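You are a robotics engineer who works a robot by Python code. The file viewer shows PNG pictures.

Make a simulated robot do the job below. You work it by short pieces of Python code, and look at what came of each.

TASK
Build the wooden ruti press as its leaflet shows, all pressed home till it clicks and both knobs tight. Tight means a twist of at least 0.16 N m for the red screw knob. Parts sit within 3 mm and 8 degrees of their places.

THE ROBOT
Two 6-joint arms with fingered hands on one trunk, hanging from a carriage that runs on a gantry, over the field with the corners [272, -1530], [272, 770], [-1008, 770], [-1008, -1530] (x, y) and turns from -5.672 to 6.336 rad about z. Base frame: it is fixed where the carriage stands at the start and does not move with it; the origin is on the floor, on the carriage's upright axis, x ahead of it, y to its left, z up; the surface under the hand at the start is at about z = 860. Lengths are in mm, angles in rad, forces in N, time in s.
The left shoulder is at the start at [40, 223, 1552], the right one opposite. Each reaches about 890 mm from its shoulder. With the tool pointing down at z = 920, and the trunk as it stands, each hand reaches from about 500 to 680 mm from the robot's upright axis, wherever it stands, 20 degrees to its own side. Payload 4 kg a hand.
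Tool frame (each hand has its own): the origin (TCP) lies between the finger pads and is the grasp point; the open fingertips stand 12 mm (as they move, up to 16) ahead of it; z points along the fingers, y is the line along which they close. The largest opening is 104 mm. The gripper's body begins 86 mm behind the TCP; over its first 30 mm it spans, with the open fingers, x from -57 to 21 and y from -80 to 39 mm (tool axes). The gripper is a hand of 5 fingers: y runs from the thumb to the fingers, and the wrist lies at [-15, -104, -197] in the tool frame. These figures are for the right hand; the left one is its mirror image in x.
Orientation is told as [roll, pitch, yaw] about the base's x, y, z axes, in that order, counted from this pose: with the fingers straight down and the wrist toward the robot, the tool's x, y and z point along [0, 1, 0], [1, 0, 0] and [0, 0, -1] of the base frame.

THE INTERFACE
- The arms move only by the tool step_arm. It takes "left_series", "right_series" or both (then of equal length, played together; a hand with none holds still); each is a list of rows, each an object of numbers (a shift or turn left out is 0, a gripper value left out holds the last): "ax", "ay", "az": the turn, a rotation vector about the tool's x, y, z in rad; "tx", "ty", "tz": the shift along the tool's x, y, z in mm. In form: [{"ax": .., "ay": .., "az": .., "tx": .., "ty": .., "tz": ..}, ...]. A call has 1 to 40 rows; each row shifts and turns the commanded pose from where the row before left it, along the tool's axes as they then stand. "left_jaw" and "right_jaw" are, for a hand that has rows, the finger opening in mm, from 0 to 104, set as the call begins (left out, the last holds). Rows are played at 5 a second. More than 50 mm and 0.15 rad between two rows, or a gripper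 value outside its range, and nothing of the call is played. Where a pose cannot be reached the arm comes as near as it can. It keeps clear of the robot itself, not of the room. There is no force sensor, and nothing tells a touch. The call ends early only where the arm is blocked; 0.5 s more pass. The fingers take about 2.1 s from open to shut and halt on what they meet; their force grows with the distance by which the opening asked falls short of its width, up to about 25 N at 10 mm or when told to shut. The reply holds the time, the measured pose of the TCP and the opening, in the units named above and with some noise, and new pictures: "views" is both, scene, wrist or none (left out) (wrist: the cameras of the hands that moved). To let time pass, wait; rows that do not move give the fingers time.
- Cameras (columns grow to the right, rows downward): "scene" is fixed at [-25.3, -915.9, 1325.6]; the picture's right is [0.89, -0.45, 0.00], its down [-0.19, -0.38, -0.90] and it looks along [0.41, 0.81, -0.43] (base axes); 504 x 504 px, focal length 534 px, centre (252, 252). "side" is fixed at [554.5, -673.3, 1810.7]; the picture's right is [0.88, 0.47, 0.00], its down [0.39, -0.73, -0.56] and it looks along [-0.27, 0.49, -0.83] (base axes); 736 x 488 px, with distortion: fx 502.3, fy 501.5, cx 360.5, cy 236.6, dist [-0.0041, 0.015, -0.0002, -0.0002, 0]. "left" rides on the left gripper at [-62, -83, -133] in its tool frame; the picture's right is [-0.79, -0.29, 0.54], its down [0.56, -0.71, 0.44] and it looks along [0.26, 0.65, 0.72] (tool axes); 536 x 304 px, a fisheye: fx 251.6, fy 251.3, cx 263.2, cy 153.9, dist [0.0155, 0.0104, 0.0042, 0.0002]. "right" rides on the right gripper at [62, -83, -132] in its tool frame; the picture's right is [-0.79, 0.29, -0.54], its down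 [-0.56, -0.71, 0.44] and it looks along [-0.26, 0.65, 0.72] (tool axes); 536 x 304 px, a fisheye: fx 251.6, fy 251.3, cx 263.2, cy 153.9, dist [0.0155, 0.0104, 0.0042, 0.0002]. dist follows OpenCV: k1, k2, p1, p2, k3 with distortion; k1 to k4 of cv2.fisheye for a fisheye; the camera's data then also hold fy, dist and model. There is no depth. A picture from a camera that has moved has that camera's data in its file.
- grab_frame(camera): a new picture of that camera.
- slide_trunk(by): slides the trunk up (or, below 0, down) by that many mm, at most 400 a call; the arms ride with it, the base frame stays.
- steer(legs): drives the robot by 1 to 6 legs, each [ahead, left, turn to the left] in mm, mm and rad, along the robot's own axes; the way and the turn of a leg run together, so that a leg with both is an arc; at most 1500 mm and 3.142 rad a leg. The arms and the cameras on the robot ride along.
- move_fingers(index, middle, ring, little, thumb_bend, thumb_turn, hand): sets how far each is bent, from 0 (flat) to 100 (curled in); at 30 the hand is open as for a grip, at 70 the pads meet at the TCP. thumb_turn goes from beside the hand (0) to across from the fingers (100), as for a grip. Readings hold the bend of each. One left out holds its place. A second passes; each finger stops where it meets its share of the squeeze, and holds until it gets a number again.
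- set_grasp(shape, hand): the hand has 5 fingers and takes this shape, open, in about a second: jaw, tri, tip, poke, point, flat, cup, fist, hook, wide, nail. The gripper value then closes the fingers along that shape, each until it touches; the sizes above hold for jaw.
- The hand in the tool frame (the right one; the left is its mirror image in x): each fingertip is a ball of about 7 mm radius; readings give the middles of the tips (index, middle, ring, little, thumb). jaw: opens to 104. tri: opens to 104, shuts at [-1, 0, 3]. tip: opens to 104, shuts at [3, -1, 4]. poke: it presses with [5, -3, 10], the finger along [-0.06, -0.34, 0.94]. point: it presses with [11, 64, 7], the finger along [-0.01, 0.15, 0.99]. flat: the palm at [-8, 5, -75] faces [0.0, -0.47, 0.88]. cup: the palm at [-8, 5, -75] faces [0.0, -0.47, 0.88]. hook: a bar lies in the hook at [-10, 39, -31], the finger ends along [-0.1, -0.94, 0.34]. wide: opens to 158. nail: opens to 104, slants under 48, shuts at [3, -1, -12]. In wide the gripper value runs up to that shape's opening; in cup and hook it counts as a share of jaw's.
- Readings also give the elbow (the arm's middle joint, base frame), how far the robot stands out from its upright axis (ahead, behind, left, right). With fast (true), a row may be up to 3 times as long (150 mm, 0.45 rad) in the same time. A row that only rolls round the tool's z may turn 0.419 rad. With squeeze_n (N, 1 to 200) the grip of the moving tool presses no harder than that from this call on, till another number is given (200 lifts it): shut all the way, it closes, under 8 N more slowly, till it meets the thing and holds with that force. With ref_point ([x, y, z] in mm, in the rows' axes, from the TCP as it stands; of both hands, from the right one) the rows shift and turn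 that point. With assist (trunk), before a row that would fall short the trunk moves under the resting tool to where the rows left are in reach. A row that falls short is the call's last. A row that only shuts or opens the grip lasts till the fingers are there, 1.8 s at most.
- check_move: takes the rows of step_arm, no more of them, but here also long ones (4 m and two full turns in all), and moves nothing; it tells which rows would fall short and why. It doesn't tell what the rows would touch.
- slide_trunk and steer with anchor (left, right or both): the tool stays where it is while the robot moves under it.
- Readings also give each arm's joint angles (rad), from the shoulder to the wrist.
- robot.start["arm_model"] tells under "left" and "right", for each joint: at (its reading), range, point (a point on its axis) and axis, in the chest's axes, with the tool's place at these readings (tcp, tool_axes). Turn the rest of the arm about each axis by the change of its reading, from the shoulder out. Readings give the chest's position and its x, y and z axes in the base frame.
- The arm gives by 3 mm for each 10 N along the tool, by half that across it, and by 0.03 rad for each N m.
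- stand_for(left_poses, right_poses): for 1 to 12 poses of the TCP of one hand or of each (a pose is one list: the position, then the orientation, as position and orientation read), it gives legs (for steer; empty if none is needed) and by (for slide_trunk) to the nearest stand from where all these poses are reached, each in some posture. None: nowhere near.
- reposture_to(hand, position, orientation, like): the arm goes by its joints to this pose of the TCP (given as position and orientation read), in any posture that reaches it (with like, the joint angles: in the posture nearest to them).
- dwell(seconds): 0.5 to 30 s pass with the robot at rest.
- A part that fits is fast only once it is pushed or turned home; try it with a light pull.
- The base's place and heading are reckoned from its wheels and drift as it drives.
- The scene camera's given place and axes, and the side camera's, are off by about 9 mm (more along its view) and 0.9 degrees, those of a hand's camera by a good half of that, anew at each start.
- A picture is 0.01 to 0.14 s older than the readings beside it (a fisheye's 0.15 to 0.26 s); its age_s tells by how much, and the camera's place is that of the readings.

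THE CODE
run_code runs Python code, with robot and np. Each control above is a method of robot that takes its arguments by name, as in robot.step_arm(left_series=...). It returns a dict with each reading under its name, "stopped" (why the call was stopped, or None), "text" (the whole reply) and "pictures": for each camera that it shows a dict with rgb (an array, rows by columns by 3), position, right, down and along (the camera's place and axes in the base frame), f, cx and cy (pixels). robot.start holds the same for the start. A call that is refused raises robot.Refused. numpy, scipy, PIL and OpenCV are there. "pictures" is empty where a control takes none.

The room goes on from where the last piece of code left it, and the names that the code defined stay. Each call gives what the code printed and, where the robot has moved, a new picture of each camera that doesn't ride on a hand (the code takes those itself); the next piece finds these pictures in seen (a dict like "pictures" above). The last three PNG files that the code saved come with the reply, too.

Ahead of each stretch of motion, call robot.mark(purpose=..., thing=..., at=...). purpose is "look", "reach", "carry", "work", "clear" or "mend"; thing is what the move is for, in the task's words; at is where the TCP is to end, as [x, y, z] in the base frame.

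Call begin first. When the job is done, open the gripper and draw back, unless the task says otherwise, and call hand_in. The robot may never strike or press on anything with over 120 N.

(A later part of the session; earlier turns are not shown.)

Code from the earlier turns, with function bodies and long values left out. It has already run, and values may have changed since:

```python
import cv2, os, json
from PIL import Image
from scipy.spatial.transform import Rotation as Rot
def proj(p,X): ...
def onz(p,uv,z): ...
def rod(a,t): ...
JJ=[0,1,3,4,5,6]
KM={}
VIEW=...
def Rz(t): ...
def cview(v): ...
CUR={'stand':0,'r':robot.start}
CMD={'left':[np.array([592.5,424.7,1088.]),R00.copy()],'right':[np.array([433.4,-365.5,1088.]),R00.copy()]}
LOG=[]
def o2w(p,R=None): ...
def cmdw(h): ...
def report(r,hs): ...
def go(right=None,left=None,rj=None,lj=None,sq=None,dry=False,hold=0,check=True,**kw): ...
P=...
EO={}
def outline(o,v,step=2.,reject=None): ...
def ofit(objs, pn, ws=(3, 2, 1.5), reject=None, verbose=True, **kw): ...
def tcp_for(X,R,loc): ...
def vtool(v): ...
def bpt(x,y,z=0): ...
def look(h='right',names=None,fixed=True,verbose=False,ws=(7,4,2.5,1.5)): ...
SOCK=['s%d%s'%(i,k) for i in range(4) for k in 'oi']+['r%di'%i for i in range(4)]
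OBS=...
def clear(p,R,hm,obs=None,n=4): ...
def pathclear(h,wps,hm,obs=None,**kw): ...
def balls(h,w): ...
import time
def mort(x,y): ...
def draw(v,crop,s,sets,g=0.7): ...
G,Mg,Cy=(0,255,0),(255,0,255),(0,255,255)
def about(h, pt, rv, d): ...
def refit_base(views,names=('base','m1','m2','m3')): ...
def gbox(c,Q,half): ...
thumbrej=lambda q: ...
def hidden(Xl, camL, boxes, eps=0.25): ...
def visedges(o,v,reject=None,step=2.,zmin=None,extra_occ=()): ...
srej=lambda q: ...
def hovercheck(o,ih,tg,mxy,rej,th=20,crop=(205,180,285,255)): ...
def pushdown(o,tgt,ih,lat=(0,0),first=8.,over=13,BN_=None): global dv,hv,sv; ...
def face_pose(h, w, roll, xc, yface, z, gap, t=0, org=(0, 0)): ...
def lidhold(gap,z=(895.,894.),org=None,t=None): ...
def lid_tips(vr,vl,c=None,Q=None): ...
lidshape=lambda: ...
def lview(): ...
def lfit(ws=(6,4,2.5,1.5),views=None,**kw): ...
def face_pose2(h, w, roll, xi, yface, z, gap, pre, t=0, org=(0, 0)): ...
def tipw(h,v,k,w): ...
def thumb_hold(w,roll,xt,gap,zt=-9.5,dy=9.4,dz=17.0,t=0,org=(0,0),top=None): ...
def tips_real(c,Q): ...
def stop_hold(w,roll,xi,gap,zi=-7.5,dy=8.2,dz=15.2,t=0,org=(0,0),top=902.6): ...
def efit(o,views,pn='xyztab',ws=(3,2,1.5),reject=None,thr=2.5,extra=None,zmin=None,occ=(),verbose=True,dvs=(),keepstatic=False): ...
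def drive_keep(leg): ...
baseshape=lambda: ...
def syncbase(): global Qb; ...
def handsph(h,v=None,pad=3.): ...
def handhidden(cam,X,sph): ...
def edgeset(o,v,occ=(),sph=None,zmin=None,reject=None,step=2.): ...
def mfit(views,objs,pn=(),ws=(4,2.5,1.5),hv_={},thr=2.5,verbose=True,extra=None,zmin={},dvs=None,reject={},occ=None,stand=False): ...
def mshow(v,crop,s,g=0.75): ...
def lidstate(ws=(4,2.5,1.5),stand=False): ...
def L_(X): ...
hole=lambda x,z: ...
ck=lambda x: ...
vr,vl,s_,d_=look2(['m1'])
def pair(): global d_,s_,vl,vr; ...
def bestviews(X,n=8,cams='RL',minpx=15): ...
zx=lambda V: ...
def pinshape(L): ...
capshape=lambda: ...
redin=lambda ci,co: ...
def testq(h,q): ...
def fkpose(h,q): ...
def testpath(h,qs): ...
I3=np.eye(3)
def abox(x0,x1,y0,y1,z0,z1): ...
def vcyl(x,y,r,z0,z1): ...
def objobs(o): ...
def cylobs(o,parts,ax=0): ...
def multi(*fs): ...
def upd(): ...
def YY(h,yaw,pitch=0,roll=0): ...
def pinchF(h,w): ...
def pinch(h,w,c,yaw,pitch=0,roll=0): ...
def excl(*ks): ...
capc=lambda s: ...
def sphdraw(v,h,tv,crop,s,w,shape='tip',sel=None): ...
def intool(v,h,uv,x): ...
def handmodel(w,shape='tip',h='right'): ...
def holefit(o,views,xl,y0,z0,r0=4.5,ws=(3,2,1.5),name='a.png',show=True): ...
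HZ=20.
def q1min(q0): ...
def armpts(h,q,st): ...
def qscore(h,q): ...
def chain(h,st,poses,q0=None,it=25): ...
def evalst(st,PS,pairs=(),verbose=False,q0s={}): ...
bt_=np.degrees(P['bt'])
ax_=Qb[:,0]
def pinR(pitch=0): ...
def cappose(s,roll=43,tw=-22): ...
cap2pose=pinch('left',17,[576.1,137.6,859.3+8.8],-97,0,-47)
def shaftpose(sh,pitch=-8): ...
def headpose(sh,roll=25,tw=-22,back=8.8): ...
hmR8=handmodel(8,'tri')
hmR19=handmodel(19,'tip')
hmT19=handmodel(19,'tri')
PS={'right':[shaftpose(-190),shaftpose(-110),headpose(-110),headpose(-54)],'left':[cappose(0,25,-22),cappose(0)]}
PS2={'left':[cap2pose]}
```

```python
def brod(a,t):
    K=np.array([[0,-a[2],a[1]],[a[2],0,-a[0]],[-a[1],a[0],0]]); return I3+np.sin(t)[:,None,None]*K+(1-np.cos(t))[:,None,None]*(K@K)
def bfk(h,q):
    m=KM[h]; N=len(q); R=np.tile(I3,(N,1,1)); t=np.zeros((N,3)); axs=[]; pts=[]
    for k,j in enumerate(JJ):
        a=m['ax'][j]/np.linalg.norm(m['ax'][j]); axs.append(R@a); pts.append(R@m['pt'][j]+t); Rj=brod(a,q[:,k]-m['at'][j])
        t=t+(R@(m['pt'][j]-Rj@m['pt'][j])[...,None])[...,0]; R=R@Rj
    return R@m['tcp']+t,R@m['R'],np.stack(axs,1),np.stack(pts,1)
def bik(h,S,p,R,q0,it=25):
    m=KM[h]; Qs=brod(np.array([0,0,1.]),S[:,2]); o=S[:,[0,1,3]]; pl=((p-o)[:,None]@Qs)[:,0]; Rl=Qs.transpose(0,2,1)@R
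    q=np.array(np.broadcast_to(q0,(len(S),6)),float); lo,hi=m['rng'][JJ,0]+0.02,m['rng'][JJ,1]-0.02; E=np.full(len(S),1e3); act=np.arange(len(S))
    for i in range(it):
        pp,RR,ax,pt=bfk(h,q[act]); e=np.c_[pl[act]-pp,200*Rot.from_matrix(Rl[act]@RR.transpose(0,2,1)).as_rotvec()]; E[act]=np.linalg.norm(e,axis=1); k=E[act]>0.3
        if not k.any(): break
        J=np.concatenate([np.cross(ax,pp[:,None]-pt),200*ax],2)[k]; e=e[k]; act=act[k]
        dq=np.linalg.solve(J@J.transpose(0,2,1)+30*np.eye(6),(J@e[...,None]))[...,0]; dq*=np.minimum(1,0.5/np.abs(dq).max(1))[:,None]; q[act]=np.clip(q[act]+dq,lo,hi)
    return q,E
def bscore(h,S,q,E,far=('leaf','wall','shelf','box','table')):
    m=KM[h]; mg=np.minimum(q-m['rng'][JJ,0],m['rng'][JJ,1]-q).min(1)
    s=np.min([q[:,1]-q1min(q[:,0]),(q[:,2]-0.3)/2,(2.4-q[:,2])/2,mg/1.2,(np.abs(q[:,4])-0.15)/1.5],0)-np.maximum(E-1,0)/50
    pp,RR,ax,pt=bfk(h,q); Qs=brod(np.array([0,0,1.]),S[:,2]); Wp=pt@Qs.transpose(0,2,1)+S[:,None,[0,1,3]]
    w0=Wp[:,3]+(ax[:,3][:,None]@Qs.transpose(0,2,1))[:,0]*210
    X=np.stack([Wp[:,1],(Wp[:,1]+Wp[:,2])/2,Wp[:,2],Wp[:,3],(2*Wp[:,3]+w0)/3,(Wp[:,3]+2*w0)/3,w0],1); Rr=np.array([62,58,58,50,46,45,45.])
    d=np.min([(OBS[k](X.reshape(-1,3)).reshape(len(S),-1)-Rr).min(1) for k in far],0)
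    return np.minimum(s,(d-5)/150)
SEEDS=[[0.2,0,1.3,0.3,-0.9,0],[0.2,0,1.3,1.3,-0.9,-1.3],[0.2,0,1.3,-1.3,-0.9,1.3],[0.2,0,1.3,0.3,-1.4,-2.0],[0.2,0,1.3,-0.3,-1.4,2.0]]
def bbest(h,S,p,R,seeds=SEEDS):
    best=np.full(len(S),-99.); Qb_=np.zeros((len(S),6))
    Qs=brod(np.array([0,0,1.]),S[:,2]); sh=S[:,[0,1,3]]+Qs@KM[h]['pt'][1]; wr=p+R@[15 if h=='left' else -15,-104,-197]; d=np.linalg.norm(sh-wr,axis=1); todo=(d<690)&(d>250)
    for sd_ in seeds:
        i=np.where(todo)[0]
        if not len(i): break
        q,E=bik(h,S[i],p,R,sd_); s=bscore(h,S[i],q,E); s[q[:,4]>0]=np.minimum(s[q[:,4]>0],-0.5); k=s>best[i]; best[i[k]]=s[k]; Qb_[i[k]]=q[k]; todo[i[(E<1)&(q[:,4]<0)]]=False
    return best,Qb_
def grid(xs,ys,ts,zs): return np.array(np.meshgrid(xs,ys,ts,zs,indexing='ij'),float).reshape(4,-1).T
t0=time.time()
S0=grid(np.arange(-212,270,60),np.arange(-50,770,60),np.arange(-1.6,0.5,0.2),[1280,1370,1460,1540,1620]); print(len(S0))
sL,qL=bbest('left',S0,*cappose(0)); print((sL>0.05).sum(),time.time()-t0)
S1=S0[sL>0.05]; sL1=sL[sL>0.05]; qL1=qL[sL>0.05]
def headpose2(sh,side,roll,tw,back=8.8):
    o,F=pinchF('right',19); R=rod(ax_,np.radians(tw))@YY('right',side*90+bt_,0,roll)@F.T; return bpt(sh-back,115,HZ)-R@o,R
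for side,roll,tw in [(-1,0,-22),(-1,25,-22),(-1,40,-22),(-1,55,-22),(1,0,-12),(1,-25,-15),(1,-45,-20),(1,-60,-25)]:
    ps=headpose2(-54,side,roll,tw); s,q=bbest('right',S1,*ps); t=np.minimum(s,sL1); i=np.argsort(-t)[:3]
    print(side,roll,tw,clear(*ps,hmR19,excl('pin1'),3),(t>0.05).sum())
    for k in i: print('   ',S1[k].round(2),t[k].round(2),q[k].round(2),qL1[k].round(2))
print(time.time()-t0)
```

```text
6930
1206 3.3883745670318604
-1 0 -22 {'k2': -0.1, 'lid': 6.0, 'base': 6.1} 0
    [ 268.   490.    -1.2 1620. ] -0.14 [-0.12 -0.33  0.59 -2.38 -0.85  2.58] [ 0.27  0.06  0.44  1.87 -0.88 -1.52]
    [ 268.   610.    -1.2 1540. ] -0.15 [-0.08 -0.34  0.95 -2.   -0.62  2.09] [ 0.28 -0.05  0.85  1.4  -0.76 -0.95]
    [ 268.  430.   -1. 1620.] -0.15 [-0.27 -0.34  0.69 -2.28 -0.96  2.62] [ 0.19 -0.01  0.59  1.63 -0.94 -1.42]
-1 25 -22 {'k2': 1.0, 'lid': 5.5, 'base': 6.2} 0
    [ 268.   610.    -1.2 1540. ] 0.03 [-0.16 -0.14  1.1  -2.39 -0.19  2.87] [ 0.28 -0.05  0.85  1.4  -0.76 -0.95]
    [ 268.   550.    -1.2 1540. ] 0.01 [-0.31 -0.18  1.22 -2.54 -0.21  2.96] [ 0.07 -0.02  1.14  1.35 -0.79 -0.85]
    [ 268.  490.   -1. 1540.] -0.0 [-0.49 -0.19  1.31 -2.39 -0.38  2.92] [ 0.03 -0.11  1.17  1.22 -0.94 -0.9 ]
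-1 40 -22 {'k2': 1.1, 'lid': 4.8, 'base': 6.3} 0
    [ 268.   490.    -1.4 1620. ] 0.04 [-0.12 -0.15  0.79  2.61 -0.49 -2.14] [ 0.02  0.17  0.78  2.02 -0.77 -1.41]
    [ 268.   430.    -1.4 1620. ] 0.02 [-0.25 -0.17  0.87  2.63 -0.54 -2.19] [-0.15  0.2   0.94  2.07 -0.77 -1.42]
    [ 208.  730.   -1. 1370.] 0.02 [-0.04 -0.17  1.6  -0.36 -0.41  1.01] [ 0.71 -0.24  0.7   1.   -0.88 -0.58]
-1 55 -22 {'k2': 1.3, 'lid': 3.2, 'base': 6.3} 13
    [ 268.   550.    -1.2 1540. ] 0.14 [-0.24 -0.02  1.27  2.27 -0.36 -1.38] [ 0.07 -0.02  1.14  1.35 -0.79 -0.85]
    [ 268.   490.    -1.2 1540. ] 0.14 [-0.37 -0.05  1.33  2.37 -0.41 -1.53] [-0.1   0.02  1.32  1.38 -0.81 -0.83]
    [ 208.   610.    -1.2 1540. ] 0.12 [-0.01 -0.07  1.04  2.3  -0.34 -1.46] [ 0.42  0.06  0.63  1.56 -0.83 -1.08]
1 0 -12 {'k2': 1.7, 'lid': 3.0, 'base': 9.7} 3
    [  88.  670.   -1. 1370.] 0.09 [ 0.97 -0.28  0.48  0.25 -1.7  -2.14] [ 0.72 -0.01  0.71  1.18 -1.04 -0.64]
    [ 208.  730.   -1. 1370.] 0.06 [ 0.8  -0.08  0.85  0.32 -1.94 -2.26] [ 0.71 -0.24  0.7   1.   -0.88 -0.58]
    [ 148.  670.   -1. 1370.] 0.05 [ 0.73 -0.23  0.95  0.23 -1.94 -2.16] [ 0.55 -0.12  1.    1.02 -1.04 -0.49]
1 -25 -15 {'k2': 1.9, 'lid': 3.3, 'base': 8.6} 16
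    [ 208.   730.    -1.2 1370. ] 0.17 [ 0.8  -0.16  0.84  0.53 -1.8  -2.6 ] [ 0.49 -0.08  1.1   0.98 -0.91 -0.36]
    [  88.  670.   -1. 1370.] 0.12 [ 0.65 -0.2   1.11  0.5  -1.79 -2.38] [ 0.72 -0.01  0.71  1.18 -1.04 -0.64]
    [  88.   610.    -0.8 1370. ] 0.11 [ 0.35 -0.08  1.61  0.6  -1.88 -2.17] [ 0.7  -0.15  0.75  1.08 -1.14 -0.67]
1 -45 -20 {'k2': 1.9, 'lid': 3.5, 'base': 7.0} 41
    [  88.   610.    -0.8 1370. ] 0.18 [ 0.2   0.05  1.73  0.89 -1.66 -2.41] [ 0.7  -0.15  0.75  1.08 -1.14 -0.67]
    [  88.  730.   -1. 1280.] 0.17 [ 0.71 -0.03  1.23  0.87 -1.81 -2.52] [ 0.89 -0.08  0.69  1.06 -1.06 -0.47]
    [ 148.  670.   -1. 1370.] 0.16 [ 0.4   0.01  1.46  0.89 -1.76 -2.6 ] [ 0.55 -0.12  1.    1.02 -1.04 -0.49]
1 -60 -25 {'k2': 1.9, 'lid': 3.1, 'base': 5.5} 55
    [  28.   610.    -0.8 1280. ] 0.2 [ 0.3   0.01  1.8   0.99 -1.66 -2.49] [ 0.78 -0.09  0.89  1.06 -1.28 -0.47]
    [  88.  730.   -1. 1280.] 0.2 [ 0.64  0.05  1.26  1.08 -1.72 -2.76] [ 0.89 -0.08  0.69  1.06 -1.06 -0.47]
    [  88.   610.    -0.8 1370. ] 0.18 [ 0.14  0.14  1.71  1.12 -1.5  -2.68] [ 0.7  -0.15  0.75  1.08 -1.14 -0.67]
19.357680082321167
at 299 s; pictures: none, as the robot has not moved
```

```python
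def flank(sh,yaw=-90,pitch=5,roll=30,w=12):
    R=YY('right',yaw+bt_,pitch,roll); return bpt(sh-13.3-7.0,115,HZ)-R@balls('right',w)[0],R
hmR12=handmodel(12,'tip')
S0=grid(np.arange(-92,270,40),np.arange(300,770,40),np.arange(-1.5,-0.3,0.12),[1250,1320,1390,1460,1540,1620]); print(len(S0))
sL,qL=bbest('left',S0,*cappose(0)); m=sL>0.05; S1=S0[m]; sL1=sL[m]; qL1=qL[m]; print(m.sum())
sC,qC=bbest('left',S1,*cap2pose); print('cap pick ok',(sC>0.03).sum())
sA,qA=bbest('right',S1,*shaftpose(-125,-3)); sA0,qA0=bbest('right',S1,*shaftpose(-190,-3)); print('shaft ok',(np.minimum(sA,sA0)>0.03).sum())
for yaw,pitch,roll in [(-90,0,15),(-90,10,30),(-90,20,40),(-70,10,30),(-70,0,40),(-60,10,45)]:
    ps=flank(-54,yaw,pitch,roll); s,q=bbest('right',S1,*ps); t=np.minimum(s,sL1); i=np.argsort(-t)[:2]; t2=np.min([t,sA,sA0],0); j=np.argsort(-t2)[:2]
    print(yaw,pitch,roll,clear(*ps,hmR12,excl('pin1'),3),(t>0.05).sum())
    for k in list(i)+list(j): print('   ',S1[k].round(2),t[k].round(2),q[k].round(2),qL1[k].round(2),'A',sA[k].round(2),sA0[k].round(2),'C',sC[k].round(2))
```

```text
7200
2204
cap pick ok 882
shaft ok 0
-90 0 15 {'base': 11.8, 'lid': 11.9, 'k2': 13.1} 0
    [ 188.   740.    -0.9 1320. ] 0.04 [ 0.18 -0.15  1.8  -0.35 -1.32  0.7 ] [ 0.88 -0.31  0.52  0.99 -0.89 -0.58] A -0.02 0.11 C -1.74
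    [ 228.    740.     -1.02 1390.  ] 0.01 [ 0.14 -0.18  1.62 -0.32 -1.09  0.64] [ 0.8  -0.24  0.46  1.13 -0.78 -0.74] A -0.05 0.07 C -0.73
    [ 188.   740.    -0.9 1320. ] 0.04 [ 0.18 -0.15  1.8  -0.35 -1.32  0.7 ] [ 0.88 -0.31  0.52  0.99 -0.89 -0.58] A -0.02 0.11 C -1.74
    [ 228.    740.     -1.02 1390.  ] 0.01 [ 0.14 -0.18  1.62 -0.32 -1.09  0.64] [ 0.8  -0.24  0.46  1.13 -0.78 -0.74] A -0.05 0.07 C -0.73
-90 10 30 {'lid': 6.5, 'k2': 13.3, 'base': 13.3} 5
    [ 148.   740.    -0.9 1250. ] 0.1 [ 0.31 -0.08  1.9  -0.05 -1.54  0.86] [ 0.86 -0.29  0.79  0.87 -1.06 -0.36] A -0.09 0.01 C -2.2
    [ 228.    740.     -1.02 1390.  ] 0.08 [ 0.14 -0.02  1.67  0.09 -1.15  0.75] [ 0.8  -0.24  0.46  1.13 -0.78 -0.74] A -0.05 0.07 C -0.73
    [ 188.   740.    -0.9 1320. ] 0.07 [ 0.15  0.04  1.86  0.06 -1.35  0.89] [ 0.88 -0.31  0.52  0.99 -0.89 -0.58] A -0.02 0.11 C -1.74
    [ 228.    740.     -1.02 1390.  ] 0.08 [ 0.14 -0.02  1.67  0.09 -1.15  0.75] [ 0.8  -0.24  0.46  1.13 -0.78 -0.74] A -0.05 0.07 C -0.73
-90 20 40 {'lid': 2.1, 'base': 13.3, 'k2': 13.3} 30
    [ 188.    700.     -1.02 1390.  ] 0.12 [ 0.12 -0.07  1.69  0.21 -1.2   0.86] [ 0.61 -0.17  0.83  1.03 -0.93 -0.57] A -0.19 -0.09 C -0.03
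    [ 228.    740.     -1.14 1390.  ] 0.12 [ 0.26 -0.06  1.53  0.3  -1.21  0.74] [ 0.59 -0.16  0.86  1.01 -0.84 -0.51] A -0.16 -0.05 C -0.48
    [ 188.   740.    -0.9 1320. ] 0.07 [ 0.14  0.17  1.86  0.34 -1.34  1.08] [ 0.88 -0.31  0.52  0.99 -0.89 -0.58] A -0.02 0.11 C -1.74
    [ 228.    740.     -1.02 1390.  ] 0.08 [ 0.15  0.09  1.65  0.37 -1.18  0.87] [ 0.8  -0.24  0.46  1.13 -0.78 -0.74] A -0.05 0.07 C -0.73
-70 10 30 {'lid': 4.6, 'k2': 13.2, 'base': 13.3} 45
    [ 148.    740.     -1.02 1250.  ] 0.15 [ 0.45 -0.09  1.73  0.22 -1.58  0.49] [ 0.73 -0.18  1.05  0.86 -1.11 -0.24] A -0.78 -0.13 C -0.95
    [ 148.    740.     -1.02 1320.  ] 0.14 [ 0.38 -0.08  1.6   0.23 -1.39  0.44] [ 0.79 -0.15  0.74  1.01 -0.97 -0.48] A -0.31 -0.11 C 0.01
    [ 188.   740.    -0.9 1320. ] 0.07 [ 0.2   0.2   1.82  0.42 -1.38  0.61] [ 0.88 -0.31  0.52  0.99 -0.89 -0.58] A -0.02 0.11 C -1.74
    [ 228.    740.     -1.02 1390.  ] 0.08 [ 0.22  0.11  1.6   0.43 -1.23  0.4 ] [ 0.8  -0.24  0.46  1.13 -0.78 -0.74] A -0.05 0.07 C -0.73
-70 0 40 {'lid': 6.7, 'base': 9.4, 'k2': 13.3} 91
    [ 148.    740.     -1.02 1320.  ] 0.17 [ 0.24 -0.02  1.69  0.43 -1.13  0.41] [ 0.79 -0.15  0.74  1.01 -0.97 -0.48] A -0.31 -0.11 C 0.01
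    [ 148.    740.     -1.02 1250.  ] 0.16 [ 0.3  -0.02  1.83  0.39 -1.32  0.5 ] [ 0.73 -0.18  1.05  0.86 -1.11 -0.24] A -0.78 -0.13 C -0.95
    [ 188.   740.    -0.9 1320. ] 0.07 [ 0.06  0.27  1.86  0.57 -1.04  0.6 ] [ 0.88 -0.31  0.52  0.99 -0.89 -0.58] A -0.02 0.11 C -1.74
    [ 228.    740.     -1.02 1390.  ] 0.08 [ 0.1   0.18  1.63  0.67 -0.95  0.32] [ 0.8  -0.24  0.46  1.13 -0.78 -0.74] A -0.05 0.07 C -0.73
-60 10 45 {'lid': 0.0, 'base': 13.3, 'k2': 13.3} 242
    [ 108.    740.     -1.02 1250.  ] 0.25 [ 0.49 -0.    1.59  0.59 -1.45  0.48] [ 0.82 -0.11  0.91  0.96 -1.1  -0.31] A -1.31 -0.37 C -0.03
    [  68.   700.    -0.9 1250. ] 0.22 [ 0.37  0.01  1.76  0.53 -1.44  0.6 ] [ 0.9  -0.13  0.76  1.01 -1.15 -0.42] A -1.46 -0.71 C -0.46
    [ 188.   740.    -0.9 1320. ] 0.07 [ 0.19  0.38  1.72  0.91 -1.21  0.52] [ 0.88 -0.31  0.52  0.99 -0.89 -0.58] A -0.02 0.11 C -1.74
    [ 228.    740.     -1.02 1390.  ] 0.08 [ 0.26  0.26  1.46  0.92 -1.18  0.23] [ 0.8  -0.24  0.46  1.13 -0.78 -0.74] A -0.05 0.07 C -0.73
at 299 s; pictures: none, as the robot has not moved
```

```python
ims=[cv2.resize(cview(v)['rgb'],(504,504)) for v in ['S89','S82','S111']]
ims2=[cv2.resize(cview(v)['rgb'],(504,334)) for v in ['D89','D82','D111']]
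Image.fromarray(np.vstack([np.hstack(ims),np.hstack(ims2)])).save('a.png')
p=cview('S155'); q_=cview('D155')
for nm,uv in (('counter front corner near',(35,184)),('counter front far',(0,113))): print(nm,onz(p,np.array(uv,float),860))
print(onz(q_,np.array([406,58.]),860))
print([ (round(l['clock']),l['robot x, y, heading']) for l in LOG if 'robot x, y, heading' in l][::25])
```

```text
counter front corner near [ 70.02  551.599 860.   ]
counter front far [  65.675 1608.116  860.   ]
[ 64.93 528.11 860.  ]
[(1, [-1.4, -0.4, -0.002]), (41, [174.2, 272.3, 0.005]), (88, [39.3, 305.0, 0.01]), (142, [39.2, 305.0, 0.01]), (193, [-26.3, 34.0, -0.0]), (235, [120.0, 339.0, -0.002]), (283, [119.9, 339.0, -0.002])]
at 299 s; pictures: a.png
```

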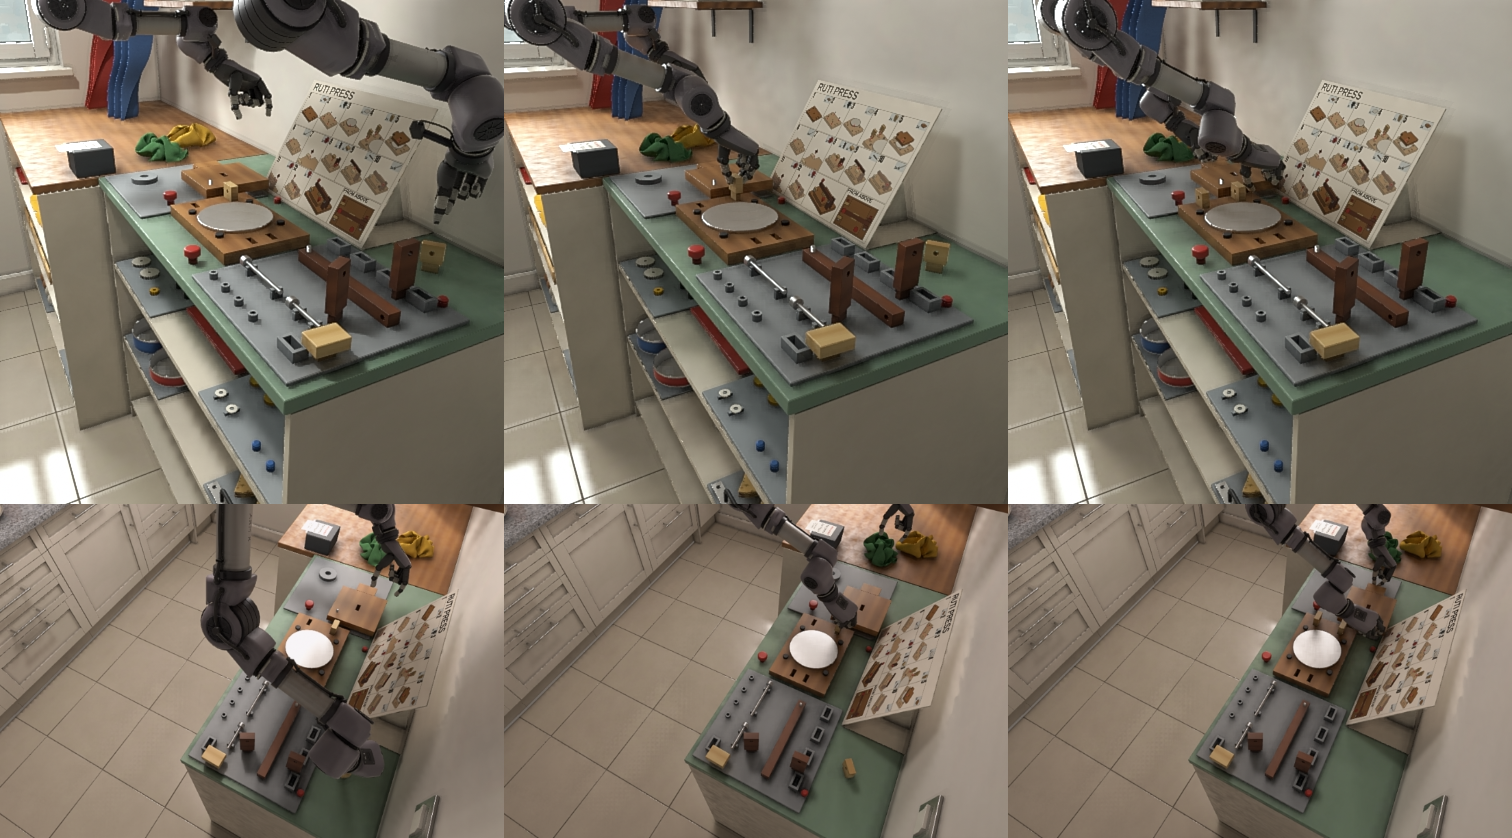

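```python
def shaftR(sh,pitch=5): R=YY('right',90+bt_,pitch,0); return tcp_for(bpt(sh+36,115,HZ),R,[0,-0.5,4.3]),R
def brace(roll=5,tw=-15,gap=0,w=14,z=26):
    o,F=pinchF('left',w); R=rod(ax_,np.radians(tw))@YY('left',-90+bt_,0,roll)@F.T; return bpt(54+7.6+gap,115,z)-R@o,R
for pitch in (-5,0,5,10): print('shaft',pitch,clear(*shaftR(-112,pitch),hmR8,excl('pin1')))
for roll in (0,10,20): print('brace',roll,clear(*brace(roll),handmodel(14,'tip','left')))
S0=grid(np.arange(-132,270,40),np.arange(380,770,40),np.arange(-1.3,-0.3,0.1),[1180,1240,1300,1360,1420,1480]); print(len(S0))
sL,qL=bbest('left',S0,*cappose(0)); m=sL>0.05; S1=S0[m]; D_={'capP':(sL[m],qL[m])}; print(m.sum())
for nm,h,ps in [('cap2','left',cap2pose),('br5','left',brace(5)),('br20','left',brace(20)),('A0','right',shaftR(-190,0)),('A1','right',shaftR(-115,0)),('H25','right',headpose2(-54,1,-25,-15)),('H45','right',headpose2(-54,1,-45,-20))]:
    D_[nm]=bbest(h,S1,*ps); print(nm,(D_[nm][0]>0.05).sum())
for ks in (['capP','br5','A0','A1','H25'],['capP','br20','A0','A1','H25'],['capP','br5','A0','A1','H25','cap2']):
    t=np.min([D_[k][0] for k in ks],0); print(ks)
    for i in np.argsort(-t)[:4]: print('  ',S1[i].round(2),t[i].round(2),{k:round(float(v[0][i]),2) for k,v in D_.items()})
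    for k,v in D_.items(): print('     ',k,v[1][np.argmax(t)].round(2))
```

```text
shaft -5 {'lid': 2.0, 'k2': 4.1, 'base': 11.7, 'knobB': 34.8}
shaft 0 {'lid': 4.0, 'k2': 4.1, 'base': 12.0, 'knobB': 32.8}
shaft 5 {'k2': 4.2, 'lid': 5.9, 'base': 11.0, 'knobB': 30.4}
shaft 10 {'k2': 4.3, 'lid': 7.6, 'base': 10.0, 'knobB': 27.6}
brace 0 {'k1': -1.9, 'lid': 7.8, 'base': 14.8, 'mat2': 36.8}
brace 10 {'k1': -0.4, 'lid': 7.8, 'base': 14.8, 'mat2': 36.9}
brace 20 {'k1': -0.3, 'lid': 7.7, 'base': 14.9, 'mat2': 36.9}
6600
1815
cap2 418
br5 476
br20 830
A0 13
A1 13
H25 113
H45 289
['capP', 'br5', 'A0', 'A1', 'H25']
   [  68.   500.    -0.8 1480. ] -0.12 {'capP': 0.06, 'cap2': -0.46, 'br5': -0.07, 'br20': 0.04, 'A0': -0.11, 'A1': -0.04, 'H25': -0.12, 'H45': -0.01}
   [ 188.   580.    -1.2 1480. ] -0.13 {'capP': 0.28, 'cap2': 0.04, 'br5': -0.09, 'br20': 0.05, 'A0': -0.02, 'A1': -0.12, 'H25': -0.13, 'H45': -0.03}
   [ 108.   540.    -0.9 1480. ] -0.14 {'capP': 0.21, 'cap2': 0.04, 'br5': -0.11, 'br20': 0.01, 'A0': -0.14, 'A1': 0.01, 'H25': -0.07, 'H45': 0.04}
   [ 148.  580.   -1. 1480.] -0.15 {'capP': 0.22, 'cap2': 0.02, 'br5': -0.15, 'br20': -0.02, 'A0': -0.03, 'A1': 0.07, 'H25': -0.03, 'H45': 0.08}
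      capP [ 0.62  0.02  0.53  1.32 -1.15 -1.02]
      cap2 [ 0.3  -0.1   0.75 -2.84 -0.05  1.92]
      br5 [ 0.15 -0.26  1.38  0.42 -0.85 -0.72]
      br20 [ 0.27 -0.15  1.25  0.69 -1.01 -0.67]
      A0 [ 0.27 -0.23  1.3   0.28 -1.99 -2.21]
      A1 [ 0.48 -0.29  0.96  0.26 -1.85 -2.17]
      H25 [ 0.15 -0.31  1.47  0.34 -1.59 -2.35]
      H45 [ 0.03 -0.2   1.57  0.64 -1.45 -2.66]
['capP', 'br20', 'A0', 'A1', 'H25']
   [ 148.  580.   -1. 1480.] -0.03 {'capP': 0.22, 'cap2': 0.02, 'br5': -0.15, 'br20': -0.02, 'A0': -0.03, 'A1': 0.07, 'H25': -0.03, 'H45': 0.08}
   [  68.   500.    -0.8 1480. ] -0.12 {'capP': 0.06, 'cap2': -0.46, 'br5': -0.07, 'br20': 0.04, 'A0': -0.11, 'A1': -0.04, 'H25': -0.12, 'H45': -0.01}
   [ 228.   620.    -1.2 1480. ] -0.12 {'capP': 0.16, 'cap2': -0.03, 'br5': -0.19, 'br20': -0.06, 'A0': 0.07, 'A1': -0.12, 'H25': 0.01, 'H45': 0.04}
   [ 188.  620.   -1. 1480.] -0.12 {'capP': 0.16, 'cap2': -0.02, 'br5': -0.92, 'br20': -0.12, 'A0': -0.05, 'A1': 0.15, 'H25': 0.1, 'H45': 0.16}
      capP [ 0.42 -0.01  0.87  1.27 -1.   -0.81]
      cap2 [ 0.31 -0.18  0.6  -2.28 -0.32  1.31]
      br5 [ 0.11 -0.34  1.37  0.19 -0.69 -0.5 ]
      br20 [ 0.2  -0.21  1.31  0.53 -0.86 -0.49]
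      A0 [ 0.45 -0.18  1.04  0.25 -1.99 -2.42]
      A1 [ 0.67 -0.26  0.64  0.24 -1.8  -2.37]
      H25 [ 0.29 -0.22  1.3   0.43 -1.68 -2.5 ]
      H45 [ 0.19 -0.11  1.39  0.75 -1.57 -2.79]
['capP', 'br5', 'A0', 'A1', 'H25', 'cap2']
   [ 188.   580.    -1.2 1480. ] -0.13 {'capP': 0.28, 'cap2': 0.04, 'br5': -0.09, 'br20': 0.05, 'A0': -0.02, 'A1': -0.12, 'H25': -0.13, 'H45': -0.03}
   [ 108.   540.    -0.9 1480. ] -0.14 {'capP': 0.21, 'cap2': 0.04, 'br5': -0.11, 'br20': 0.01, 'A0': -0.14, 'A1': 0.01, 'H25': -0.07, 'H45': 0.04}
   [ 148.  580.   -1. 1480.] -0.15 {'capP': 0.22, 'cap2': 0.02, 'br5': -0.15, 'br20': -0.02, 'A0': -0.03, 'A1': 0.07, 'H25': -0.03, 'H45': 0.08}
   [ 108.  540.   -1. 1480.] -0.16 {'capP': 0.31, 'cap2': 0.05, 'br5': -0.03, 'br20': 0.1, 'A0': -0.05, 'A1': -0.03, 'H25': -0.16, 'H45': -0.05}
      capP [ 0.14  0.09  1.25  1.3  -0.88 -0.62]
      cap2 [ 0.13 -0.15  0.84 -1.93 -0.41  1.06]
      br5 [-0.04 -0.28  1.54  0.08 -0.64 -0.29]
      br20 [ 0.02 -0.14  1.53  0.48 -0.79 -0.3 ]
      A0 [ 0.53 -0.29  0.84  0.09 -1.95 -2.55]
      A1 [ 0.9  -0.36  0.13  0.18 -1.57 -2.48]
      H25 [ 0.35 -0.34  1.17  0.31 -1.71 -2.64]
      H45 [ 0.26 -0.22  1.26  0.64 -1.66 -2.93]
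at 299 s; pictures: none, as the robot has not moved
```

```python
def headL(sh,roll=-15,tw=-22,back=8.8):
    o,F=pinchF('left',19); R=rod(ax_,np.radians(tw))@YY('left',-90+bt_,0,roll)@F.T; return bpt(sh-back,115,HZ)-R@o,R
hmL19=handmodel(19,'tip','left')
for roll in (0,-15,-30): print('headL',roll,clear(*headL(-54,roll),hmL19,excl('pin1')),clear(*headL(-54,roll),handmodel(28,'tip','left'),excl('pin1')))
def press(yl,yaw=45,pitch=-10,roll=15,xl=0): 
    R=YY('right',yaw,pitch,roll); return bpt(xl,yl,32+9)-R@[10,18,-26],R
S0=grid(np.arange(20,275,25),np.arange(-40,330,25),np.arange(-0.6,0.25,0.1),[1400,1450,1500,1550,1600]); print(len(S0))
sL,qL=bbest('left',S0,*cappose(0)); m=sL>0.05; S1=S0[m]; D_={'capP':(sL[m],qL[m])}; print(m.sum())
for nm,h,ps in [('capP14','left',cappose(14)),('cap2','left',cap2pose),('h53','left',headL(-110,-5)),('h0','left',headL(-54,-5)),('h53r','left',headL(-110,-25)),('h0r','left',headL(-54,-25)),('p0','right',press(0)),('p40','right',press(40)),('p40b','right',press(40,70,-25,10))]:
    D_[nm]=bbest(h,S1,*ps); print(nm,(D_[nm][0]>0.05).sum())
for ks in (['capP','capP14','cap2'],['capP','capP14','cap2','h53','h0','p0'],['capP','capP14','h53','h0','p0'],['capP','capP14','cap2','h53r','h0r','p40b']):
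    t=np.min([D_[k][0] for k in ks],0); print(ks)
    for i in np.argsort(-t)[:3]: print('  ',S1[i].round(2),t[i].round(2),{k:round(float(v[0][i]),2) for k,v in D_.items()})
    for k,v in D_.items(): print('     ',k,v[1][np.argmax(t)].round(2))
```

```text
headL 0 {'k2': 1.6, 'lid': 6.0, 'base': 6.1, 'knobB': 20.1} {'k2': 1.4, 'lid': 2.3, 'base': 4.3, 'knobB': 16.9}
headL -15 {'k2': 1.8, 'lid': 5.8, 'base': 5.9, 'knobB': 19.3} {'k2': 1.8, 'lid': 2.2, 'base': 4.0, 'knobB': 16.3}
headL -30 {'k2': 1.9, 'lid': 5.1, 'base': 5.8, 'knobB': 17.3} {'k2': 1.9, 'lid': 2.0, 'base': 3.7, 'knobB': 14.6}
7425
3169
capP14 2949
cap2 1586
h53 1243
h0 1584
h53r 841
h0r 1198
p0 721
p40 342
p40b 731
['capP', 'capP14', 'cap2']
   [  20.   135.    -0.5 1400. ] 0.29 {'capP': 0.3, 'capP14': 0.29, 'cap2': 0.29, 'h53': 0.03, 'h0': 0.07, 'h53r': 0.03, 'h0r': 0.06, 'p0': -2.31, 'p40': -3.78, 'p40b': -1.5}
   [  45.   135.    -0.5 1400. ] 0.27 {'capP': 0.33, 'capP14': 0.31, 'cap2': 0.27, 'h53': 0.02, 'h0': 0.05, 'h53r': 0.03, 'h0r': 0.05, 'p0': -2.34, 'p40': -3.85, 'p40b': -1.58}
   [  20.   110.    -0.5 1400. ] 0.27 {'capP': 0.3, 'capP14': 0.28, 'cap2': 0.27, 'h53': 0.03, 'h0': 0.07, 'h53r': 0.03, 'h0r': 0.06, 'p0': -3.22, 'p40': -4.75, 'p40b': -2.29}
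      capP [ 0.19  0.42  1.33  1.59 -1.64 -0.78]
      capP14 [ 0.24  0.42  1.26  1.58 -1.66 -0.8 ]
      cap2 [-0.21  0.14  1.8   0.7  -0.58 -1.57]
      h53 [-0.78  0.14  2.33  1.   -0.86 -1.12]
      h0 [-0.65  0.27  2.26  1.03 -0.84 -1.  ]
      h53r [-0.92 -0.04  2.33  1.08 -0.62 -1.62]
      h0r [-0.78  0.07  2.28  0.99 -0.6  -1.41]
      p0 [ 0.11 -0.38  1.57  0.31 -1.63 -1.14]
      p40 [ 0.05 -0.38  1.61  0.19 -1.64 -1.18]
      p40b [ 0.25 -0.38  1.28  0.63 -1.73 -1.48]
['capP', 'capP14', 'cap2', 'h53', 'h0', 'p0']
   [ 170.   135.    -0.2 1550. ] 0.06 {'capP': 0.19, 'capP14': 0.19, 'cap2': 0.06, 'h53': 0.06, 'h0': 0.09, 'h53r': 0.08, 'h0r': 0.09, 'p0': 0.06, 'p40': -0.05, 'p40b': 0.07}
   [ 195.   110.    -0.1 1550. ] 0.05 {'capP': 0.16, 'capP14': 0.17, 'cap2': 0.05, 'h53': 0.1, 'h0': 0.12, 'h53r': 0.13, 'h0r': 0.13, 'p0': 0.05, 'p40': -0.07, 'p40b': 0.08}
   [ 145.   135.    -0.2 1550. ] 0.05 {'capP': 0.11, 'capP14': 0.09, 'cap2': 0.08, 'h53': 0.07, 'h0': 0.1, 'h53r': 0.08, 'h0r': 0.1, 'p0': 0.05, 'p40': -0.06, 'p40b': 0.07}
      capP [ 0.27  0.    0.8   1.09 -1.62 -1.29]
      capP14 [ 0.35  0.01  0.68  1.09 -1.61 -1.33]
      cap2 [-0.22 -0.13  1.37  1.21 -0.58 -2.56]
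      h53 [-0.74 -0.13  1.81  1.13 -1.02 -1.88]
      h0 [-0.62 -0.1   1.78  1.1  -1.04 -1.77]
      h53r [-0.82 -0.11  1.74  1.54 -0.8  -2.46]
      h0r [-0.72 -0.1   1.75  1.44 -0.8  -2.3 ]
      p0 [-0.34 -0.13  1.66  0.77 -1.18 -1.24]
      p40 [-0.36 -0.24  1.65  0.67 -1.17 -1.27]
      p40b [-0.17 -0.12  1.41  1.   -1.41 -1.69]
['capP', 'capP14', 'h53', 'h0', 'p0']
   [ 270.   110.    -0.1 1600. ] 0.1 {'capP': 0.14, 'capP14': 0.13, 'cap2': 0.02, 'h53': 0.12, 'h0': 0.13, 'h53r': 0.12, 'h0r': 0.16, 'p0': 0.1, 'p40': -0.0, 'p40b': 0.12}
   [ 245.  110.   -0. 1550.] 0.07 {'capP': 0.08, 'capP14': 0.08, 'cap2': -0.01, 'h53': 0.08, 'h0': 0.07, 'h53r': 0.13, 'h0r': 0.12, 'p0': 0.1, 'p40': -0.03, 'p40b': 0.14}
   [ 245.   135.    -0.3 1600. ] 0.07 {'capP': 0.23, 'capP14': 0.22, 'cap2': -0.2, 'h53': 0.08, 'h0': 0.11, 'h53r': 0.03, 'h0r': 0.13, 'p0': 0.07, 'p40': -0.02, 'p40b': 0.07}
      capP [ 0.18 -0.05  0.69  0.99 -1.57 -1.48]
      capP14 [ 0.26 -0.04  0.57  1.   -1.54 -1.52]
      cap2 [-0.3  -0.1   1.21  1.54 -0.64 -2.98]
      h53 [-0.77 -0.07  1.56  1.32 -1.   -2.21]
      h0 [-0.68 -0.06  1.58  1.26 -1.02 -2.09]
      h53r [-0.8  -0.02  1.4   1.82 -0.9  -2.86]
      h0r [-0.74 -0.03  1.46  1.72 -0.87 -2.69]
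      p0 [-0.56 -0.09  1.59  0.95 -0.94 -1.43]
      p40 [-0.56 -0.19  1.58  0.86 -0.93 -1.45]
      p40b [-0.37 -0.07  1.36  1.13 -1.23 -1.89]
['capP', 'capP14', 'cap2', 'h53r', 'h0r', 'p40b']
   [ 145.   135.    -0.2 1550. ] 0.07 {'capP': 0.11, 'capP14': 0.09, 'cap2': 0.08, 'h53': 0.07, 'h0': 0.1, 'h53r': 0.08, 'h0r': 0.1, 'p0': 0.05, 'p40': -0.06, 'p40b': 0.07}
   [ 170.   135.    -0.2 1550. ] 0.06 {'capP': 0.19, 'capP14': 0.19, 'cap2': 0.06, 'h53': 0.06, 'h0': 0.09, 'h53r': 0.08, 'h0r': 0.09, 'p0': 0.06, 'p40': -0.05, 'p40b': 0.07}
   [ 270.   135.    -0.3 1550. ] 0.06 {'capP': 0.22, 'capP14': 0.23, 'cap2': 0.06, 'h53': 0.03, 'h0': 0.06, 'h53r': 0.07, 'h0r': 0.08, 'p0': 0.06, 'p40': -0.06, 'p40b': 0.06}
      capP [ 0.44  0.01  0.52  1.09 -1.58 -1.39]
      capP14 [ 0.41  0.01  0.61  1.08 -1.6  -1.34]
      cap2 [-0.15 -0.11  1.32  1.21 -0.58 -2.54]
      h53 [-0.68 -0.12  1.8   1.12 -1.03 -1.83]
      h0 [-0.56 -0.09  1.76  1.1  -1.05 -1.73]
      h53r [-0.78 -0.11  1.74  1.5  -0.8  -2.39]
      h0r [-0.67 -0.09  1.74  1.41 -0.8  -2.24]
      p0 [-0.28 -0.14  1.61  0.75 -1.19 -1.22]
      p40 [-0.3  -0.25  1.6   0.65 -1.17 -1.24]
      p40b [-0.1  -0.12  1.34  0.99 -1.4  -1.68]
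at 299 s; pictures: none, as the robot has not moved
```

```python
def campx(h,p,R,X):
    v={'right':vr,'left':vl}[h]; p0,R0_=vtool(v); return proj(cview(v),p0+((np.atleast_2d(X)-p)@R)@R0_.T).round()
S0=grid(np.arange(20,275,25),np.arange(180,400,15),np.arange(-0.4,0.15,0.1),[1550,1622]); D_={}
for nm,h,ps in [('A0','right',shaftR(-205,0)),('A1','right',shaftR(-112,0)),('Aup','right',(shaftR(-205,0)[0]+[0,0,50],shaftR(-205,0)[1]))]+[('w%d'%y,'left',(np.array([440,y,935.]),YY('left',-50,-5,10))) for y in (320,345,370)]:
    D_[nm]=bbest(h,S0,*ps)
for w_ in ('w320','w345','w370'):
  for chz in (1550,1622):
    t=np.min([D_[k][0] for k in ('A0','A1','Aup',w_)],0); t[S0[:,3]!=chz]=-9
    for i in np.argsort(-t)[:2]: print(w_,S0[i].round(2),t[i].round(2),{k:round(float(v[0][i]),2) for k,v in D_.items()})
p,R=np.array([440,345,935.]),YY('left',-50,-5,10); print(campx('left',p,R,[bpt(-54,115,20),bpt(-110,115,20),bpt(-170,115,20),bpt(54,115,20),bpt(95,142,0),bpt(-95,-142,0)]),p+R@[-62,-83,-133],clear(p,R,hmL19))
Rp=YY('right',0,0,0); pp_=tcp_for([341.8,-162.5-37,885],Rp,[0,-0.5,4.3]); print(clear(pp_,Rp,handmodel(22,'tri'),excl('pin1')),clear(pp_,Rp,handmodel(8,'tri'),excl('pin1')))
print(evalst((19.3,66,0.02,1622),{'right':[(pp_,Rp),(pp_+[0,0,60],Rp)]},[],True))
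```

```text
w320 [  20.   345.    -0.3 1550. ] 0.01 {'A0': 0.04, 'A1': 0.01, 'Aup': 0.01, 'w320': 0.01, 'w345': 0.07, 'w370': 0.13}
w320 [  20.   315.    -0.2 1550. ] 0.0 {'A0': 0.04, 'A1': 0.02, 'Aup': 0.01, 'w320': 0.0, 'w345': 0.06, 'w370': 0.13}
w320 [  20.   375.    -0.4 1622. ] 0.05 {'A0': 0.07, 'A1': 0.06, 'Aup': 0.05, 'w320': 0.06, 'w345': 0.1, 'w370': 0.16}
w320 [  20.   315.    -0.2 1622. ] 0.05 {'A0': 0.07, 'A1': 0.05, 'Aup': 0.05, 'w320': 0.05, 'w345': 0.1, 'w370': 0.15}
w345 [  20.   360.    -0.3 1550. ] 0.03 {'A0': 0.08, 'A1': 0.04, 'Aup': 0.06, 'w320': -0.03, 'w345': 0.03, 'w370': 0.09}
w345 [  20.   330.    -0.2 1550. ] 0.03 {'A0': 0.08, 'A1': 0.06, 'Aup': 0.06, 'w320': -0.04, 'w345': 0.03, 'w370': 0.09}
w345 [  20.   390.    -0.4 1622. ] 0.07 {'A0': 0.1, 'A1': 0.09, 'Aup': 0.08, 'w320': 0.03, 'w345': 0.07, 'w370': 0.13}
w345 [  20.   360.    -0.3 1622. ] 0.07 {'A0': 0.11, 'A1': 0.07, 'Aup': 0.09, 'w320': 0.02, 'w345': 0.07, 'w370': 0.12}
w370 [  45.   330.    -0.2 1550. ] 0.06 {'A0': 0.09, 'A1': 0.06, 'Aup': 0.07, 'w320': -0.06, 'w345': 0.0, 'w370': 0.07}
w370 [  20.   375.    -0.3 1550. ] 0.06 {'A0': 0.12, 'A1': 0.07, 'Aup': 0.11, 'w320': -0.06, 'w345': -0.01, 'w370': 0.06}
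w370 [  20.   375.    -0.3 1622. ] 0.09 {'A0': 0.14, 'A1': 0.1, 'Aup': 0.13, 'w320': -0.01, 'w345': 0.04, 'w370': 0.09}
w370 [  70.   330.    -0.2 1622. ] 0.09 {'A0': 0.12, 'A1': 0.09, 'Aup': 0.11, 'w320': -0.02, 'w345': 0.03, 'w370': 0.09}
[[411.  52.]
 [461.  51.]
 [513.  52.]
 [321.  59.]
 [291.  88.]
 [423. -12.]] [ 349.829  393.401 1068.972] {'rails': 45.2, 'mat2': 54.7, 'table': 62.7, 'knobB': 129.2}
{'rests': 6.4, 'mat': 9.7, 'table': 17.7, 'rounds': 30.3} {'rests': 4.7, 'mat': 9.7, 'table': 17.7, 'rounds': 36.1}
right 0 e0 s0.06 d182 [-0.28 -0.    1.26 -0.04 -0.33  0.05]
right 1 e0 s0.17 d242 [-0.39 -0.    1.56 -0.03 -0.53  0.04]
0.06445149006282366
at 299 s; pictures: none, as the robot has not moved
```

```python
STA=(50,345,-0.25,1622)
def relto(p,R,sa,sb):
    # pose that rides from stand sb to become (p,R) at stand sa
    Qd=Rz(sb[2]-sa[2]); return np.array([sb[0],sb[1],0])+Qd@(np.asarray(p,float)-[sa[0],sa[1],0]),Qd@R
def stnow():
    r=CUR['r']; c=o2w(np.array(r['chest position']),np.array(r['chest axes']).T); return (c[0][0],c[0][1],np.arctan2(c[1][1,0],c[1][0,0]),c[0][2])
print(stnow())
wl_=relto([440,365,965],YY('left',-52,-5,10),STA,stnow()); print(wl_[0])
CMD['right'][0]=CMD['right'][0]+[0,0,-5.7]   # drop the old bookkeeping offset
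cr,Cr=cmdw('right'); cl,Cl=cmdw('left'); print(cr,cl)
wr=[(cr+[-2,-14,10],Cr,90,6),(np.array([375,-120,945.]),YY('right',0,0,8),170),(pp_+[0,0,50],Rp,170)]
wl=[(cl+[0,12,6],Cl,70,6),(cl+[0,22,45],Cl,120),(wl_[0],wl_[1],150)]
print(pathclear('right',wr,hmR12)); print(pathclear('left',wl,handmodel(16,'tip','left')))
robot.mark(purpose='reach',thing='long pin',at=[342,-200,940])
go(right=wr,left=wl)
r=robot.set_grasp(shape='tri',hand='right'); report(r,['right'])
for v in VIEW:
    if v[0] in 'RL': EO[v]=[]
hv,sv,dv=look('right',SOCK+['base','m1','m2'])
n_old={k:P[k] for k in P if k.startswith('n1.')}
ofit({'n1':[hv,sv,dv]},['n1.x','n1.y','n1.z','n1.t'],ws=(3,2,1.5)); print(n_old)
Image.fromarray(draw(hv,(0,0,536,304),3,[(outline('n1',hv)()[0],G)])).save('a.png')
```

```text
(np.float64(21.361645370561277), np.float64(72.54917888317914), np.float64(0.016251008342906315), np.float64(1622.1))
[392.357 194.46  965.   ]
[395.954 -66.081 912.858] [404.567 169.132 898.381]
{'lid': (-2.2, 0), 'base': (15.1, 0), 'stud2': (35.2, 0), 'pin1': (35.2, 41), 'table': (43.1, 0)}
{'lid': (-2.1, 0), 'base': (1.6, 0), 'k2': (4.2, 0), 'k1': (8.4, 0), 'rails': (21.4, 0)}
r t=302.0 pos [ 343.6 -204.   938.9] err [ 1.3 -4.5 -0.4] roterr [ 0.29 -0.17 -0.  ] w 12.5 chest 1622
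l t=302.0 pos [393.1 194.2 963.7] err [ 0.7 -0.2 -1.3] roterr [-0.   -0.34  0.15] w 16.8 chest 1622
r t=302.9 pos [ 343.6 -203.8  938.9] err [ 1.3 -4.3 -0.4] roterr [ 0.29 -0.17 -0.  ] w 101.1 chest 1622
R157 edges 103 tool [ 342.6 -203.9  939.5] err [-0.3 -1.7  0.2] rot [ 0.35 -0.03 -0.07] DV [ 0.  -0.1  1. ]
n 217 med px 0.28 n1.x=342.3(0.12) n1.y=-162.7(0.12) n1.z=883.9(0.24) n1.t=-1.58(0.0015)
{'n1@R157': 117, 'n1@S157': 46, 'n1@D157': 50}
{'n1.x': 341.7908556975004, 'n1.y': -162.5061980700541, 'n1.z': 885.0267342657844, 'n1.t': -1.5702455856930275, 'n1.a': 0.0, 'n1.b': 0.0}
at 303 s; pictures: scene, side, a.png
```

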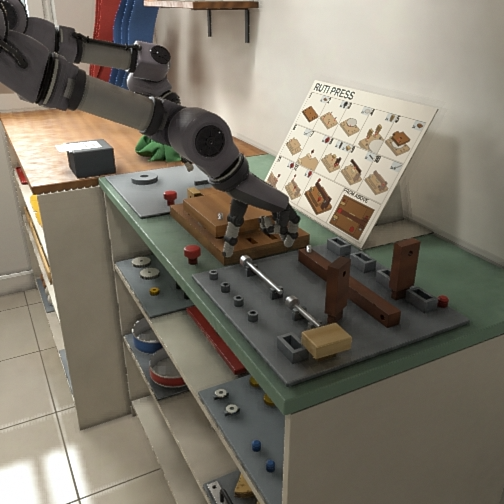

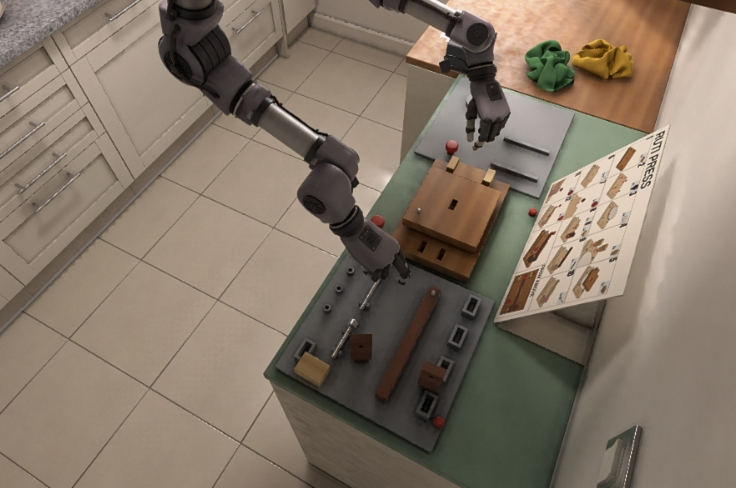

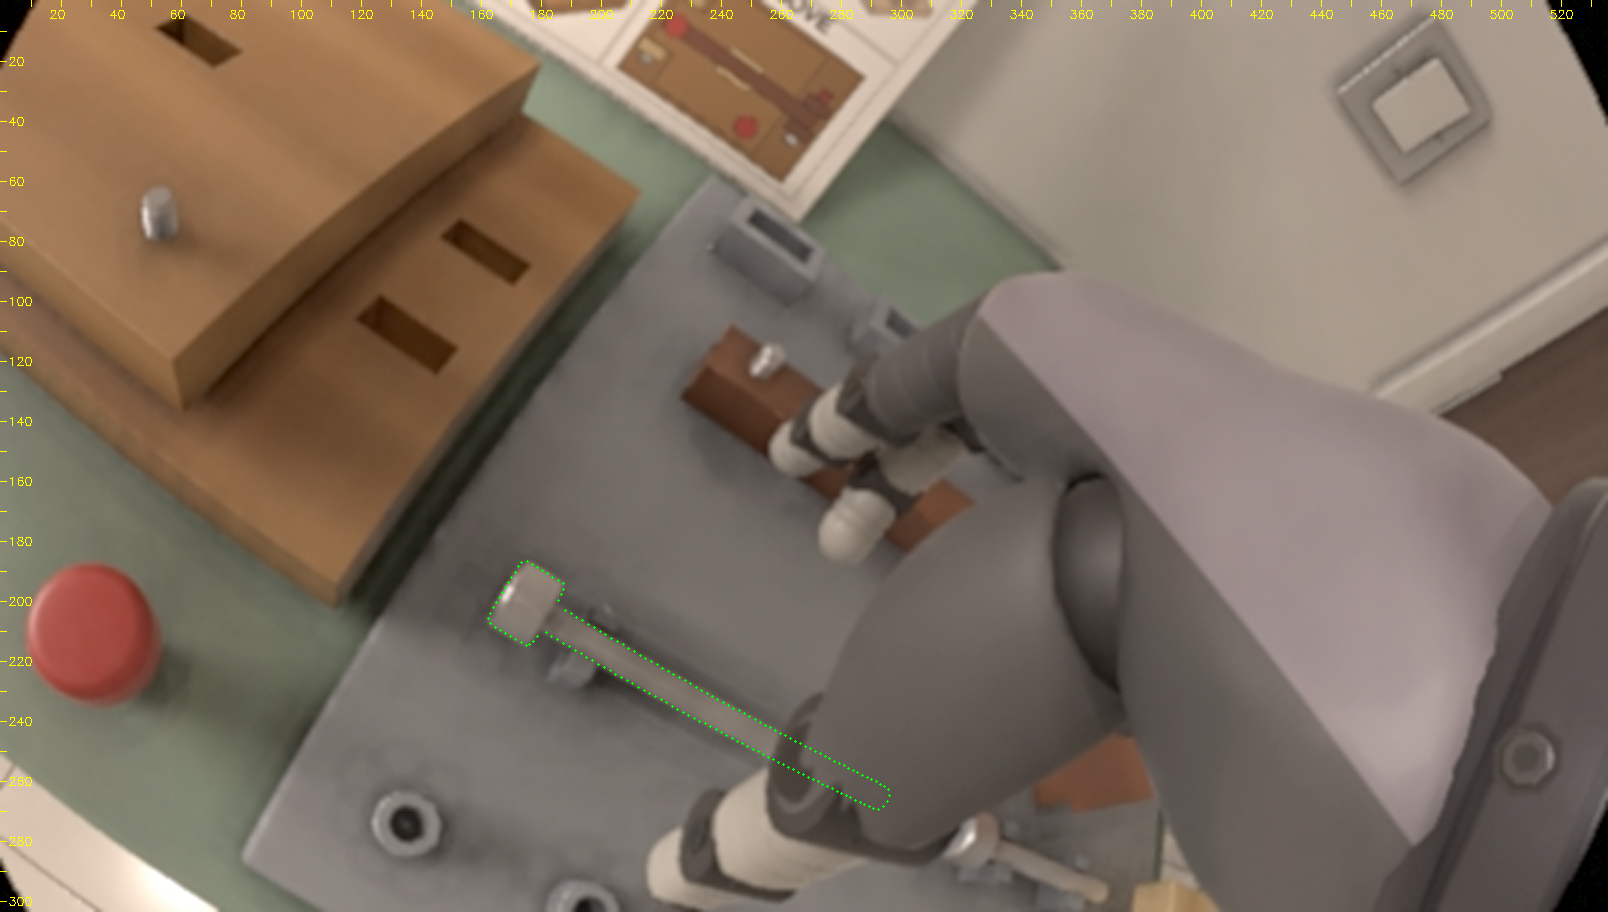

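```python
P['n1.z']=884.6; P['n1.x']=342.0; P['n1.t']=-1.572
tg=tcp_for([342.0,-198.0,884.5],Rp,[0,-0.5,4.3]); e=vtool(hv)[0]-cmdw('right')[0]; print(tg,e)
robot.mark(purpose='reach',thing='long pin',at=tg.round().tolist())
go(right=[(tg-[0,e[1]*0.5,0]+[0,0,22],Rp,32),(tg-[0,e[1]*0.5,0],Rp,32)],rj=22)
hv,sv,dv=look('right',SOCK+['base','m1','m2'])
print(CUR['r']['right_fingertips'])
p,R=vtool(hv); print('pin in tool',((np.array([[342,-162.6,884.6],[342,-198,884.6],[341.9,-279,884.6]])-p)@R).round(1))
Image.fromarray(draw(hv,(130,130,350,304),5,[(outline('n1',hv)()[0],G)])).save('a.png')
```

```text
[ 342.5 -198.   888.8] [-0.328 -1.697  0.246]
r t=305.2 pos [ 343.2 -201.6  889.1] err [ 0.7 -4.4  0.3] roterr [ 0.4  -0.17  0.22] w 22.6 chest 1622
R158 edges 104 tool [ 341.8 -199.1  889.7] err [-0.1 -2.2  0.9] rot [ 0.33 -0.    0.24] DV [-0.4  0.3  1.3]
[[7.5, 17.8, 4.6], [-9.7, 17.2, 3.6], [-25.6, -6.9, -55.4], [-42.6, -10.1, -60.5], [-0.3, -17.6, 3.4]]
pin in tool [[ 36.5   0.3   5.3]
 [  1.1   0.2   5.1]
 [-79.9  -0.1   4.6]]
at 305 s; pictures: scene, side, a.png
```

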